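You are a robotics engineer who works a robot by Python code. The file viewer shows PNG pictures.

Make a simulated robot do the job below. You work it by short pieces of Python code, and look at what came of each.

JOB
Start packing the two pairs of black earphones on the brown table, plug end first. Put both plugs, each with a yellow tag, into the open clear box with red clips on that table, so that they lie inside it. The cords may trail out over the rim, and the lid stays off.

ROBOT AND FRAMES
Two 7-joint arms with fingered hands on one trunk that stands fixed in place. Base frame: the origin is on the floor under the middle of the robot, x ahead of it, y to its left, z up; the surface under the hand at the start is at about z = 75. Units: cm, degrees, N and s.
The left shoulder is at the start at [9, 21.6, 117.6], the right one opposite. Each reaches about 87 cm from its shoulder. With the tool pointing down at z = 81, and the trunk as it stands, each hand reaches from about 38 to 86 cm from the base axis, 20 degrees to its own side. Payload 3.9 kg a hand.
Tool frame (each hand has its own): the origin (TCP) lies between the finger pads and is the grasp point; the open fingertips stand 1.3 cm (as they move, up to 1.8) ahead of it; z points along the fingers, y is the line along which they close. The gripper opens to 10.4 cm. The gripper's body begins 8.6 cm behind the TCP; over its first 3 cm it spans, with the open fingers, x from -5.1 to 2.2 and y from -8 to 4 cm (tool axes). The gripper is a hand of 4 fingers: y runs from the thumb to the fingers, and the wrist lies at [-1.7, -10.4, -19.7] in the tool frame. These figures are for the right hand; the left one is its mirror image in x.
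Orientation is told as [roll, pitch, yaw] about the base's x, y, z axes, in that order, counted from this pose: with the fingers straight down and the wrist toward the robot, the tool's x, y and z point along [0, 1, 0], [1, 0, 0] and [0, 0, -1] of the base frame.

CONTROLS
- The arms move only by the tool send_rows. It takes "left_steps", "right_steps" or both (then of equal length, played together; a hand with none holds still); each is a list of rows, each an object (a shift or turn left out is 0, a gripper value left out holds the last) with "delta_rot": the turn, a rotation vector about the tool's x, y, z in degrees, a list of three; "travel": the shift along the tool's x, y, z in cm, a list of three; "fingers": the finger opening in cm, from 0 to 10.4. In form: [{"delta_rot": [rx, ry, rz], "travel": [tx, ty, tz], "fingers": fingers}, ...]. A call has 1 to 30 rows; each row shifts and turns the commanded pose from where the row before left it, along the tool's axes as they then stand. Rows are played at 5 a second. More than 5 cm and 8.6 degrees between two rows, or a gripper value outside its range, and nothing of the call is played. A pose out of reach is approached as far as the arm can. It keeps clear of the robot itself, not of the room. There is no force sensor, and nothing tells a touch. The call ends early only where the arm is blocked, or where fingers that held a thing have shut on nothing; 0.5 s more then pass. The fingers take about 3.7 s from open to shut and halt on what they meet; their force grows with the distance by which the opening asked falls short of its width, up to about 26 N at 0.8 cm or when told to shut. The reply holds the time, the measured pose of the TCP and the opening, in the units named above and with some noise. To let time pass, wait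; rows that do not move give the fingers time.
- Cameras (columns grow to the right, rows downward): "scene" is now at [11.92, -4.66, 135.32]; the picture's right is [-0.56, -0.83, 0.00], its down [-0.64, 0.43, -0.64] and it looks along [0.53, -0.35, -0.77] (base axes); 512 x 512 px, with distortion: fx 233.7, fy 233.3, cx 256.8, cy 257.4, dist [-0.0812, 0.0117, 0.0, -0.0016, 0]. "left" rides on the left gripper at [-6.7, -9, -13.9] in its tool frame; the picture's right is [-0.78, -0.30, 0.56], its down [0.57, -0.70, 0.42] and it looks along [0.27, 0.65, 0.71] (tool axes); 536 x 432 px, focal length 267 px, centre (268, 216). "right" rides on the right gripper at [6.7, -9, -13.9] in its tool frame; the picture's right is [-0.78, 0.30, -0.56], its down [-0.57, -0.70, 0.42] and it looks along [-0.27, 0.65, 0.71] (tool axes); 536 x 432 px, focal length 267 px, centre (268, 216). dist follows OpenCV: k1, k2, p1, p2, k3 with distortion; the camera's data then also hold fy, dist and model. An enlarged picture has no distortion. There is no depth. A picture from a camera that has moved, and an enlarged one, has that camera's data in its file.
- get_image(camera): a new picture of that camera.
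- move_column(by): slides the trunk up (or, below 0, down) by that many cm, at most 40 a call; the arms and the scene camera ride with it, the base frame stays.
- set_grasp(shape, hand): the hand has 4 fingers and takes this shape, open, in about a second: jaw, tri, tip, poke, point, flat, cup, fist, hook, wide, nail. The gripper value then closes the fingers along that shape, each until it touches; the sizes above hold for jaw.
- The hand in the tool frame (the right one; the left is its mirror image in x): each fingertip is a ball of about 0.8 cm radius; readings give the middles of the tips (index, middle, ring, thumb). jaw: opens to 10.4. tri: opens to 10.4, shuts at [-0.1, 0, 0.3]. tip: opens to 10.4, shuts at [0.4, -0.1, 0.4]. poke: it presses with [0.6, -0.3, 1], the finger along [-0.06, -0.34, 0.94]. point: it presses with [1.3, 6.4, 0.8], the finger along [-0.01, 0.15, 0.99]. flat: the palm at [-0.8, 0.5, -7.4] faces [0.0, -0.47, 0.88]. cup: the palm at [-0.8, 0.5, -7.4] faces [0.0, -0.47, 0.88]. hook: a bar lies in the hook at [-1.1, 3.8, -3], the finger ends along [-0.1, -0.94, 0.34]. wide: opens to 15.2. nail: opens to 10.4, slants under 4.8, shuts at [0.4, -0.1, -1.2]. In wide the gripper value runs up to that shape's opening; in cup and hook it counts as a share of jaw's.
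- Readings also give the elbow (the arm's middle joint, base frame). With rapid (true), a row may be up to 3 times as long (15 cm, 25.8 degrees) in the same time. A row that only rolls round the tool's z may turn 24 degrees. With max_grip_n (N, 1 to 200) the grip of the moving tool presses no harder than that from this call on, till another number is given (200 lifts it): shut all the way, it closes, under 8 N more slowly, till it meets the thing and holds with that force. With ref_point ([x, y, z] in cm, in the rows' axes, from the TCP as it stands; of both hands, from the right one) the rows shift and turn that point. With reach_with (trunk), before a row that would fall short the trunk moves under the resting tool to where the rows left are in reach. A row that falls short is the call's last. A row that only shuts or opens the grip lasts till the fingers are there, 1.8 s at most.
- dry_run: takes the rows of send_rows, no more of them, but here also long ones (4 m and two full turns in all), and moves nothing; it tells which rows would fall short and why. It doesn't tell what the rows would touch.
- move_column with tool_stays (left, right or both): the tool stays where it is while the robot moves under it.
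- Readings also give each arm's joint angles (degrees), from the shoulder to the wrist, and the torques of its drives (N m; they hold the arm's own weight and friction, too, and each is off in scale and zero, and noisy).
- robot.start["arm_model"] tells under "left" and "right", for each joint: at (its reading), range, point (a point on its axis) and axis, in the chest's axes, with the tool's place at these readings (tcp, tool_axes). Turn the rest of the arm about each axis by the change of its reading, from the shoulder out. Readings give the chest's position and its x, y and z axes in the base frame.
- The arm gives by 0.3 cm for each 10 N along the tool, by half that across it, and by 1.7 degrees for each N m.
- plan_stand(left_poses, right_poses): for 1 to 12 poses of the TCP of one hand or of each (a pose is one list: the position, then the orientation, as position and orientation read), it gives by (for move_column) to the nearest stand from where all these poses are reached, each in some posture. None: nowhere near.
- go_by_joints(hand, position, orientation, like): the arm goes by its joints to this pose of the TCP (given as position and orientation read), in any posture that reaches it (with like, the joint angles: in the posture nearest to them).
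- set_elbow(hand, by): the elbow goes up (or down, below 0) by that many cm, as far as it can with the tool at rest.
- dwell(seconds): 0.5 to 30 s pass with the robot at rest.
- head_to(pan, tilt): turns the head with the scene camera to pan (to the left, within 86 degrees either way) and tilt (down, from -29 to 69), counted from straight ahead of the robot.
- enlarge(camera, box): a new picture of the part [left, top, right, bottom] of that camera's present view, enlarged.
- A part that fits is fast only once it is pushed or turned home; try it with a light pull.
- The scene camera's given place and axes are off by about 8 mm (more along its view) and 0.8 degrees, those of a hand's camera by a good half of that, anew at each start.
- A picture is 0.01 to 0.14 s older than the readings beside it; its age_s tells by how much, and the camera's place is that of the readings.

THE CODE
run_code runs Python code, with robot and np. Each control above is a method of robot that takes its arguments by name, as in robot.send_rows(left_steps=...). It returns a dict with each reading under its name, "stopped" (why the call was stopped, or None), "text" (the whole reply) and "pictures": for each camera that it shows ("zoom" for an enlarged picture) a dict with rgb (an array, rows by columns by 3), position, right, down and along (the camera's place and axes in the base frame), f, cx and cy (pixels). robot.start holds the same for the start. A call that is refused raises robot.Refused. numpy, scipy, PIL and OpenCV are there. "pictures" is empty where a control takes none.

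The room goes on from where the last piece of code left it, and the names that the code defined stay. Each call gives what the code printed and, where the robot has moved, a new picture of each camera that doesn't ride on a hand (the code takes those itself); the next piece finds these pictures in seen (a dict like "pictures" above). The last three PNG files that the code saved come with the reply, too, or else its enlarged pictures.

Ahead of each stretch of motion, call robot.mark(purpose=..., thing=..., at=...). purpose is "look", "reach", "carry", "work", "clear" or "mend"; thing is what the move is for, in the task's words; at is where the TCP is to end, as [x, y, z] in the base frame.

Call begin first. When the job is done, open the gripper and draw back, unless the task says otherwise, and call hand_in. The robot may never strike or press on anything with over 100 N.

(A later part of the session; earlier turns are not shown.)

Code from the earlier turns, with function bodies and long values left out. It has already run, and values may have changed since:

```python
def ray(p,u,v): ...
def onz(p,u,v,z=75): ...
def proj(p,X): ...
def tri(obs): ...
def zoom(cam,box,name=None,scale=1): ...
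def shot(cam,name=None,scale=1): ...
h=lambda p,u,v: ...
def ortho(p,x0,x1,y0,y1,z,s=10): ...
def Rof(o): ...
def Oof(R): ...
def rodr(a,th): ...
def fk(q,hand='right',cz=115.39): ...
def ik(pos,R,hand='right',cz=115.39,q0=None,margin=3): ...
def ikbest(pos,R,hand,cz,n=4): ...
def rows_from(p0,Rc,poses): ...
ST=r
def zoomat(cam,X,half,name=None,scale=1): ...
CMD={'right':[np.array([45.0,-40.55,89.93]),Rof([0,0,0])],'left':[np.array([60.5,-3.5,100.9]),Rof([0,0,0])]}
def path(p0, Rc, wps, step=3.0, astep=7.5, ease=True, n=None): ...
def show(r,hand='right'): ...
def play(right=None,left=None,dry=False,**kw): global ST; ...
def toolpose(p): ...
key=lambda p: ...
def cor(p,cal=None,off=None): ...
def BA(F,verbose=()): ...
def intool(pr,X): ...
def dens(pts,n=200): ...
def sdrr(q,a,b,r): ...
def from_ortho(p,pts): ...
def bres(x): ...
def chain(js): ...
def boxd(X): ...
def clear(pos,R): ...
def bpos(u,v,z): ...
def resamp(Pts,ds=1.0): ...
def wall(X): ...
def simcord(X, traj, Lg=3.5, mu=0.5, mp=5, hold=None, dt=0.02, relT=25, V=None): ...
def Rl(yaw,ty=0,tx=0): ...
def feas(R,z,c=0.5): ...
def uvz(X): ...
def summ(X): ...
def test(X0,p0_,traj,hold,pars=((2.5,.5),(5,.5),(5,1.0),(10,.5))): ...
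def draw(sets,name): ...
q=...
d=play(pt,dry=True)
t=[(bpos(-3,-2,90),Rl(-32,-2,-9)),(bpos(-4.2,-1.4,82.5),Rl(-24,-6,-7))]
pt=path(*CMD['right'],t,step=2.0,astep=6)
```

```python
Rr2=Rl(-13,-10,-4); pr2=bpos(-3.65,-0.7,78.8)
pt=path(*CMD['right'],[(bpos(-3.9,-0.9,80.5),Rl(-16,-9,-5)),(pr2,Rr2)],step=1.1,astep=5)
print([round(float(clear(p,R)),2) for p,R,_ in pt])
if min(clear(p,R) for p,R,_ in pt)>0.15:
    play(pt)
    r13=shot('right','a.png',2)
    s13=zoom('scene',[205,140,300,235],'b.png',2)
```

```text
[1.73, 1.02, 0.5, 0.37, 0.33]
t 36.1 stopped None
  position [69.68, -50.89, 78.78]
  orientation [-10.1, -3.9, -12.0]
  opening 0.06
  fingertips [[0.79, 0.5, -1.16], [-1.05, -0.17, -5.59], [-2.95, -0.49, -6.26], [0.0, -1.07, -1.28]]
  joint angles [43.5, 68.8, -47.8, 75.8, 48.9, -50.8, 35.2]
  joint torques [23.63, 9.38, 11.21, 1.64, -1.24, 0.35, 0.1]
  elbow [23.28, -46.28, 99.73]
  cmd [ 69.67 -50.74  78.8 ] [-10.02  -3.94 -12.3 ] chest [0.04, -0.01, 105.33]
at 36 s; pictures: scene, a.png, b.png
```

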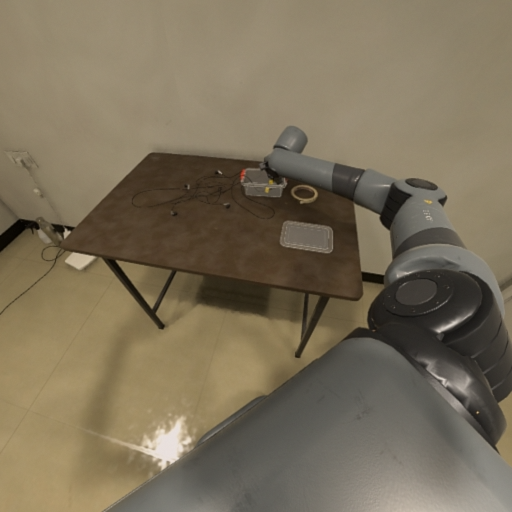

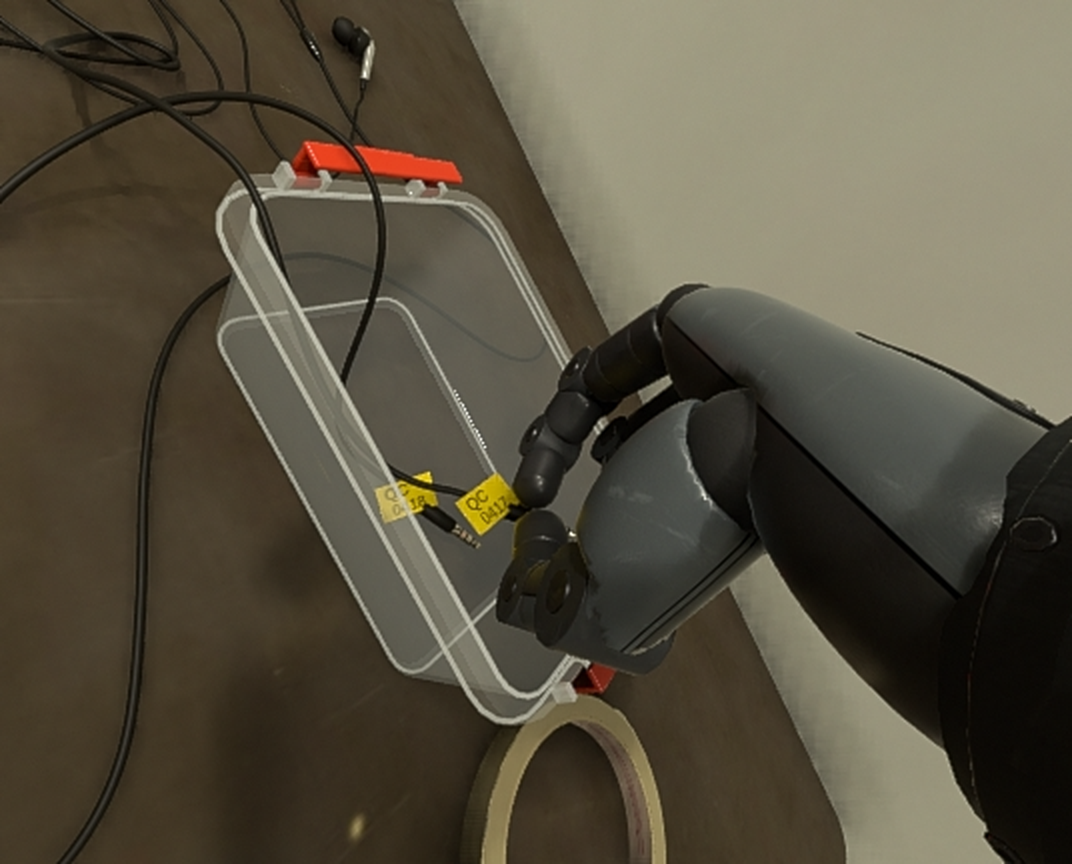

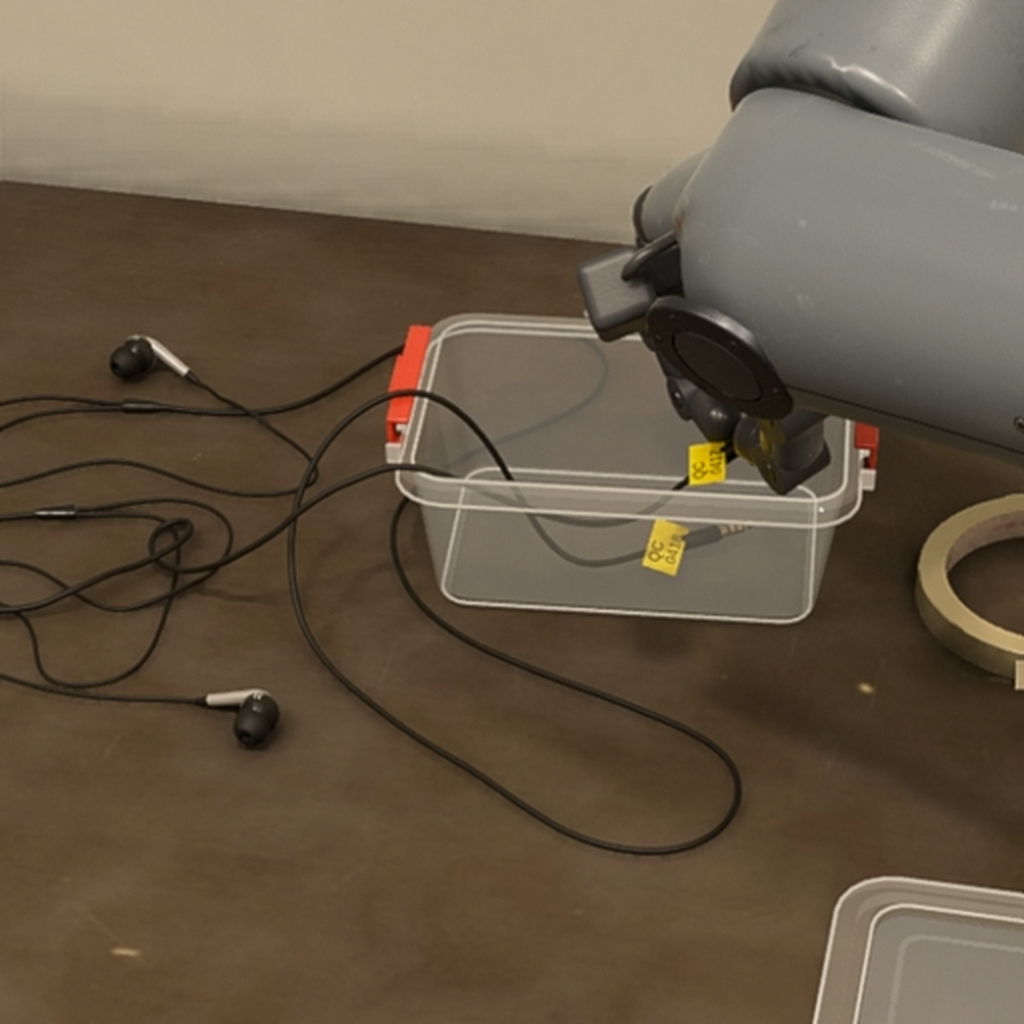

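```python
robot.mark(purpose='clear',thing='the second plug with a yellow tag',at=[float(v) for v in pr2])
play([[pr2,Rr2,1.5]])
r14=shot('right','a.png',2)
s14=zoom('scene',[205,140,300,235],'b.png',2)
```

```text
t 37.5 stopped None
  position [69.69, -50.87, 78.82]
  orientation [-10.0, -3.9, -12.1]
  opening 1.51
  fingertips [[0.72, 1.4, -1.17], [-1.15, -0.3, -4.62], [-3.06, -0.73, -5.4], [-0.04, -1.61, -1.33]]
  joint angles [43.5, 68.8, -47.7, 75.9, 48.8, -50.8, 35.3]
  joint torques [23.13, 9.98, 10.87, 1.14, -1.15, 0.51, 0.08]
  elbow [23.28, -46.28, 99.73]
  cmd [ 69.67 -50.74  78.8 ] [-10.02  -3.94 -12.3 ] chest [0.04, -0.01, 105.33]
at 38 s; pictures: scene, a.png, b.png
```

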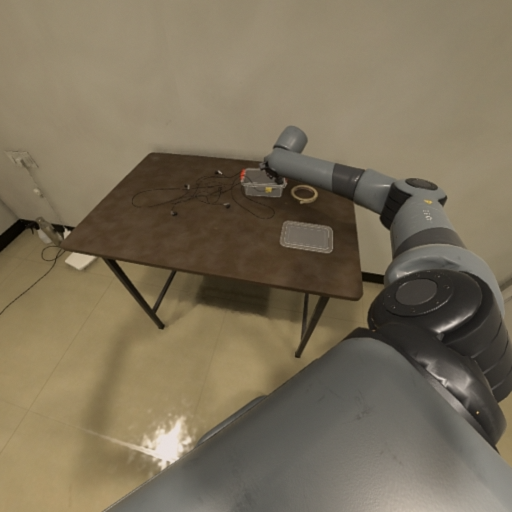

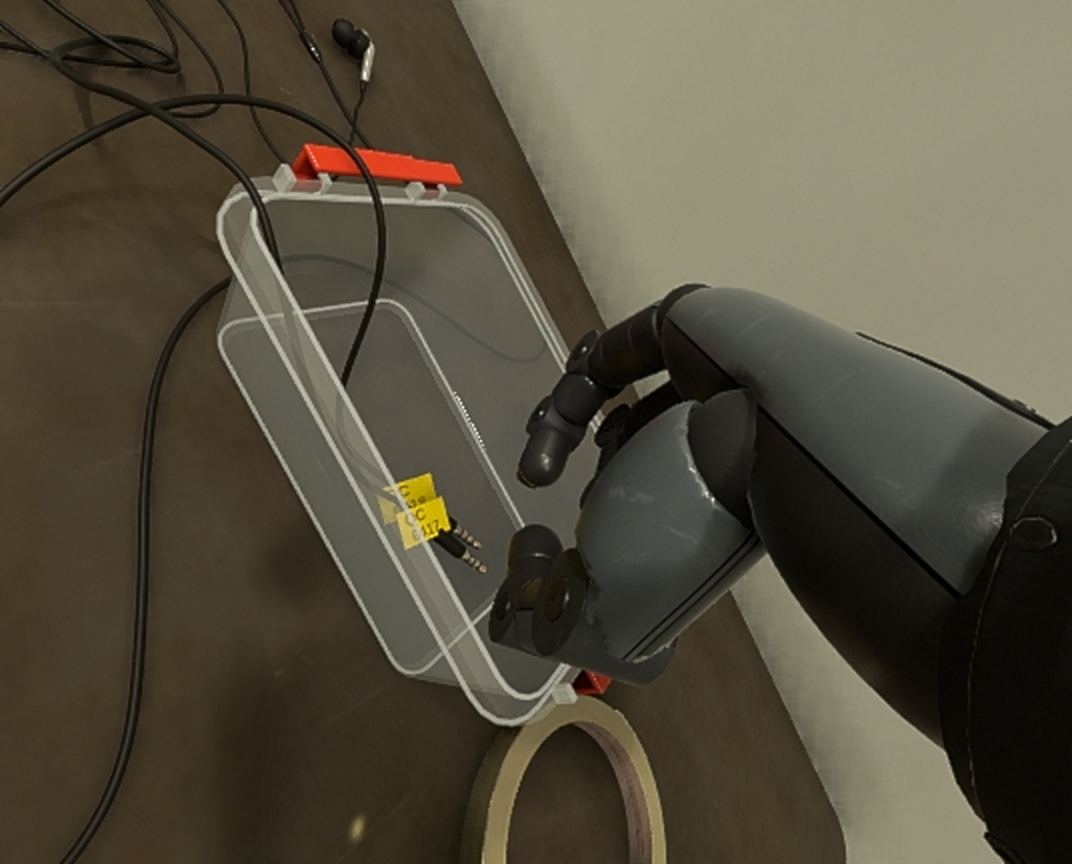

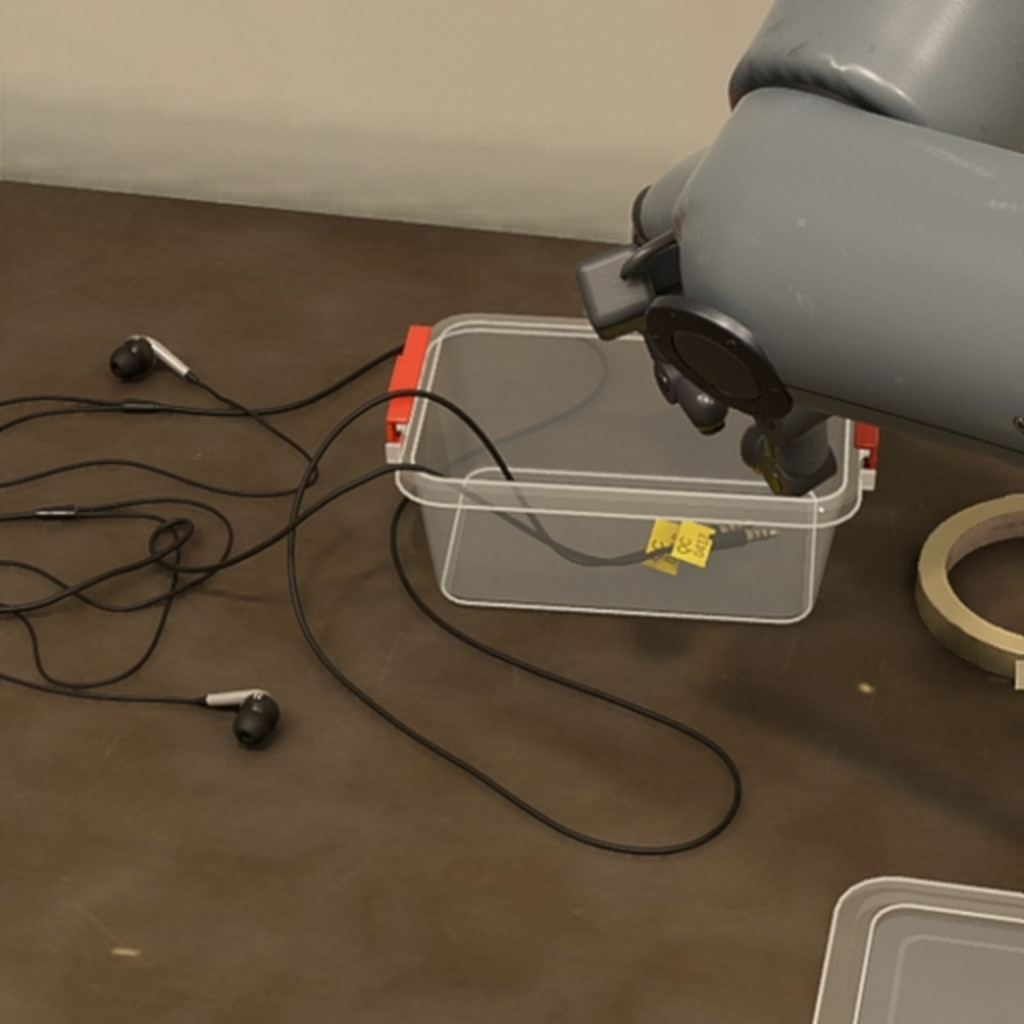

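```python
for n,a,b_ in (('tipB',(484,570),(773,533)),('tagB',(423,522),(692,544)),('tipA',(479,546),(748,526))):
    print(n,uvz(tri([(cor(r14),a[0]/2,a[1]/2),(cor(s14),b_[0]/2,b_[1]/2)])[0]))
pe=np.array([58,-48,98.])
robot.mark(purpose='clear',thing='the clear box with both plugs',at=[float(v) for v in pe])
pt=path(*CMD['right'],[(pr2+[0,0,5],Rr2),(pr2+[-2.5,0.6,11],Rl(-9,-6,-3)),(pe,Rl(0))],step=2.2,astep=6)
pt[3][2]=10.4
d=play(pt,dry=True)
if 'every row is in reach' in d['text']:
    play(pt)
    s15=zoom('scene',[205,140,300,235],'a.png',2)
    s16=zoom('scene',[115,110,345,340],'b.png',2)
    r15=zoomat('right',bpos(0,0,77),65,'c.png',2)
```

```text
tipB [-4.83 -0.83 75.61]
tagB [-2.04  1.1  76.28]
tipA [-3.95 -1.12 75.66]
every row is in reach
right fingertips at the last pose, as now bent (base frame): [[59.4, -47.2, 99.3], [57.7, -49.1, 102.7], [57.3, -51.0, 103.5], [56.4, -48.0, 99.4]]
t 41.1 stopped None
  position [58.25, -47.93, 98.13]
  orientation [0.1, 0.1, -0.1]
  opening 9.74
  fingertips [[1.2, 5.83, 0.28], [-1.15, -0.3, -4.62], [-3.06, -0.73, -5.4], [-0.04, -5.98, 0.06]]
  joint angles [37.2, 102.3, -28.2, 100.8, 93.9, -59.8, 18.1]
  joint torques [16.19, 9.75, 11.52, -1.99, -1.02, 0.51, 0.06]
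  elbow [12.66, -50.05, 113.0]
  cmd [ 58. -48.  98.] [0. 0. 0.] chest [0.04, -0.14, 105.39]
at 42 s; pictures: scene, a.png, b.png, c.png
```

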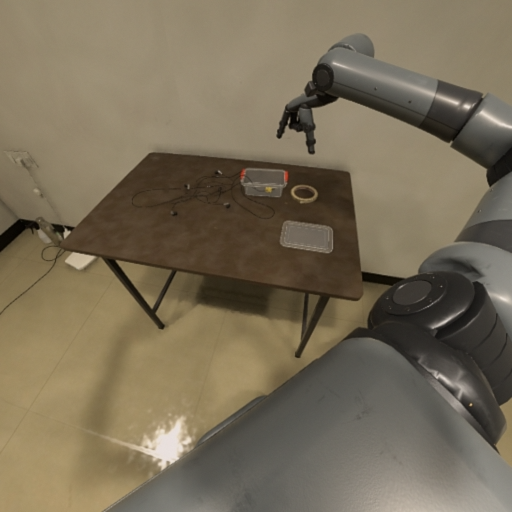

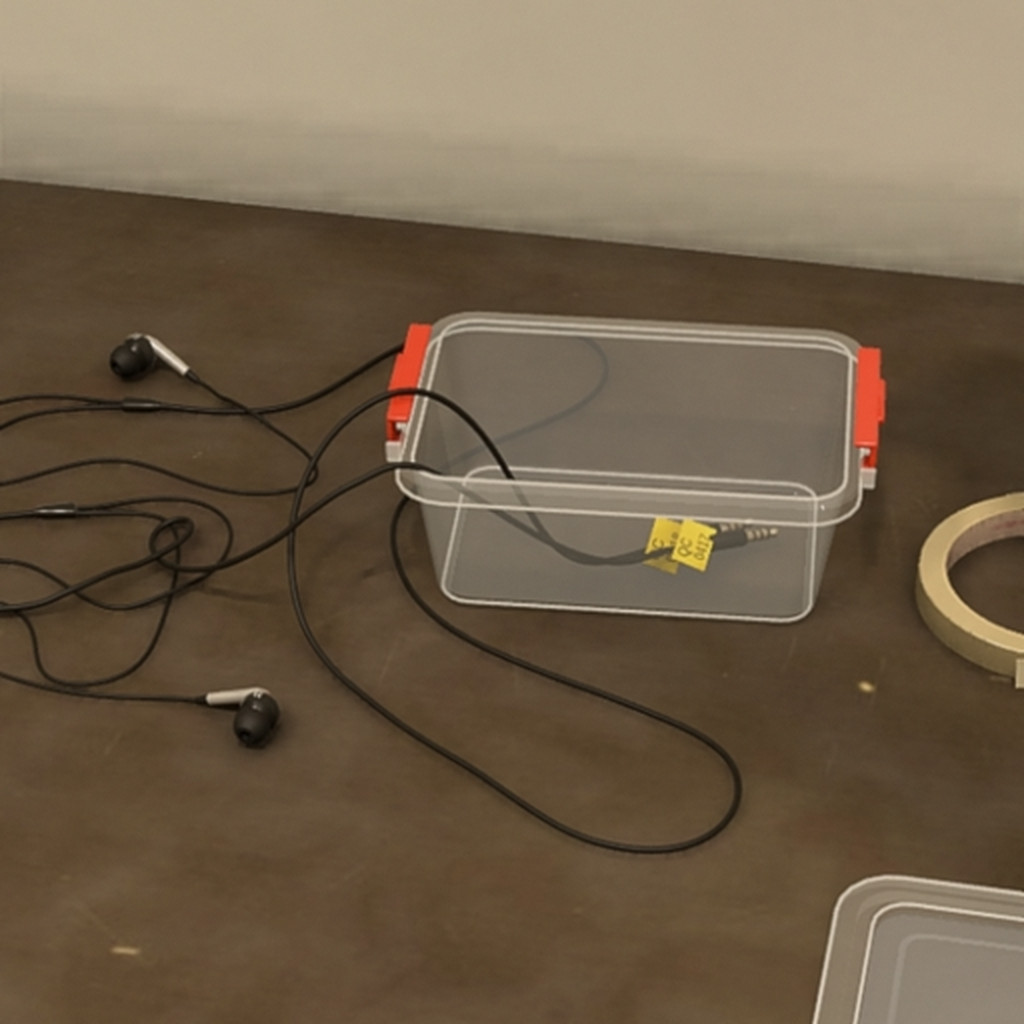

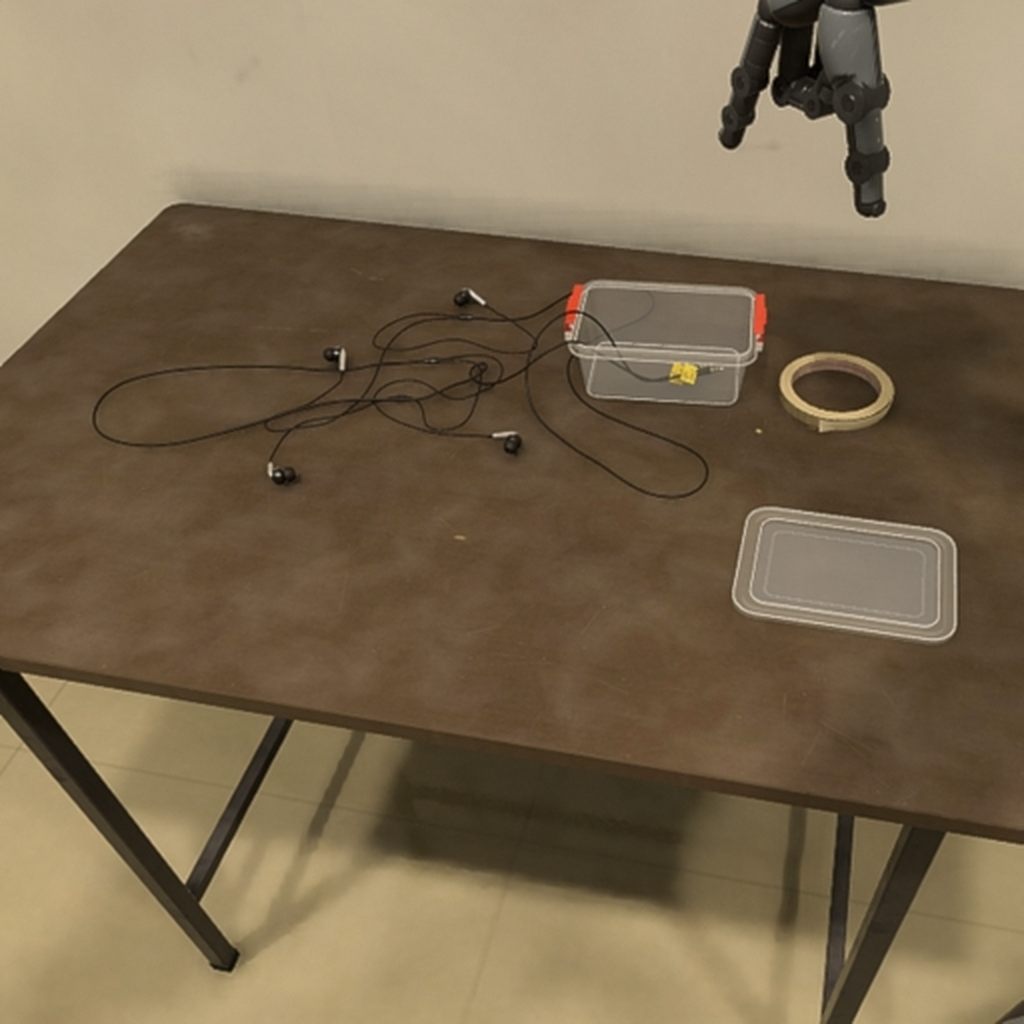

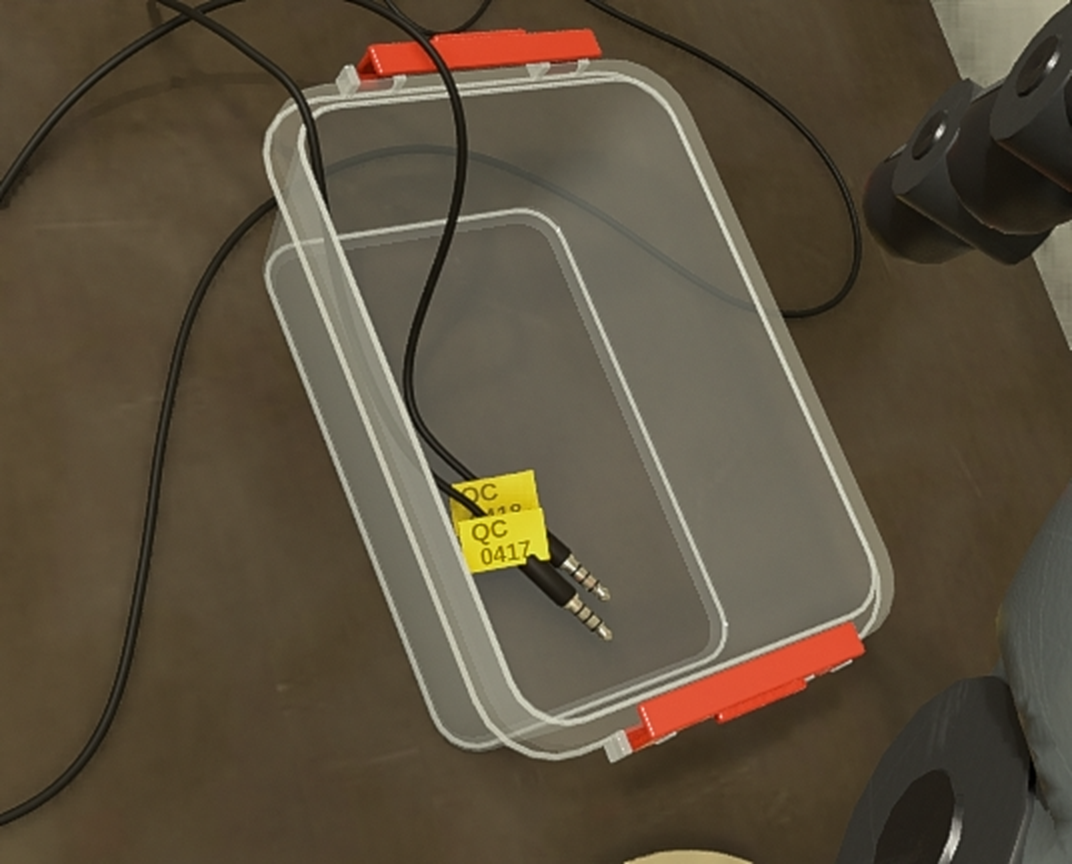

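Request:
hand_in()

```text
Handed in.
```

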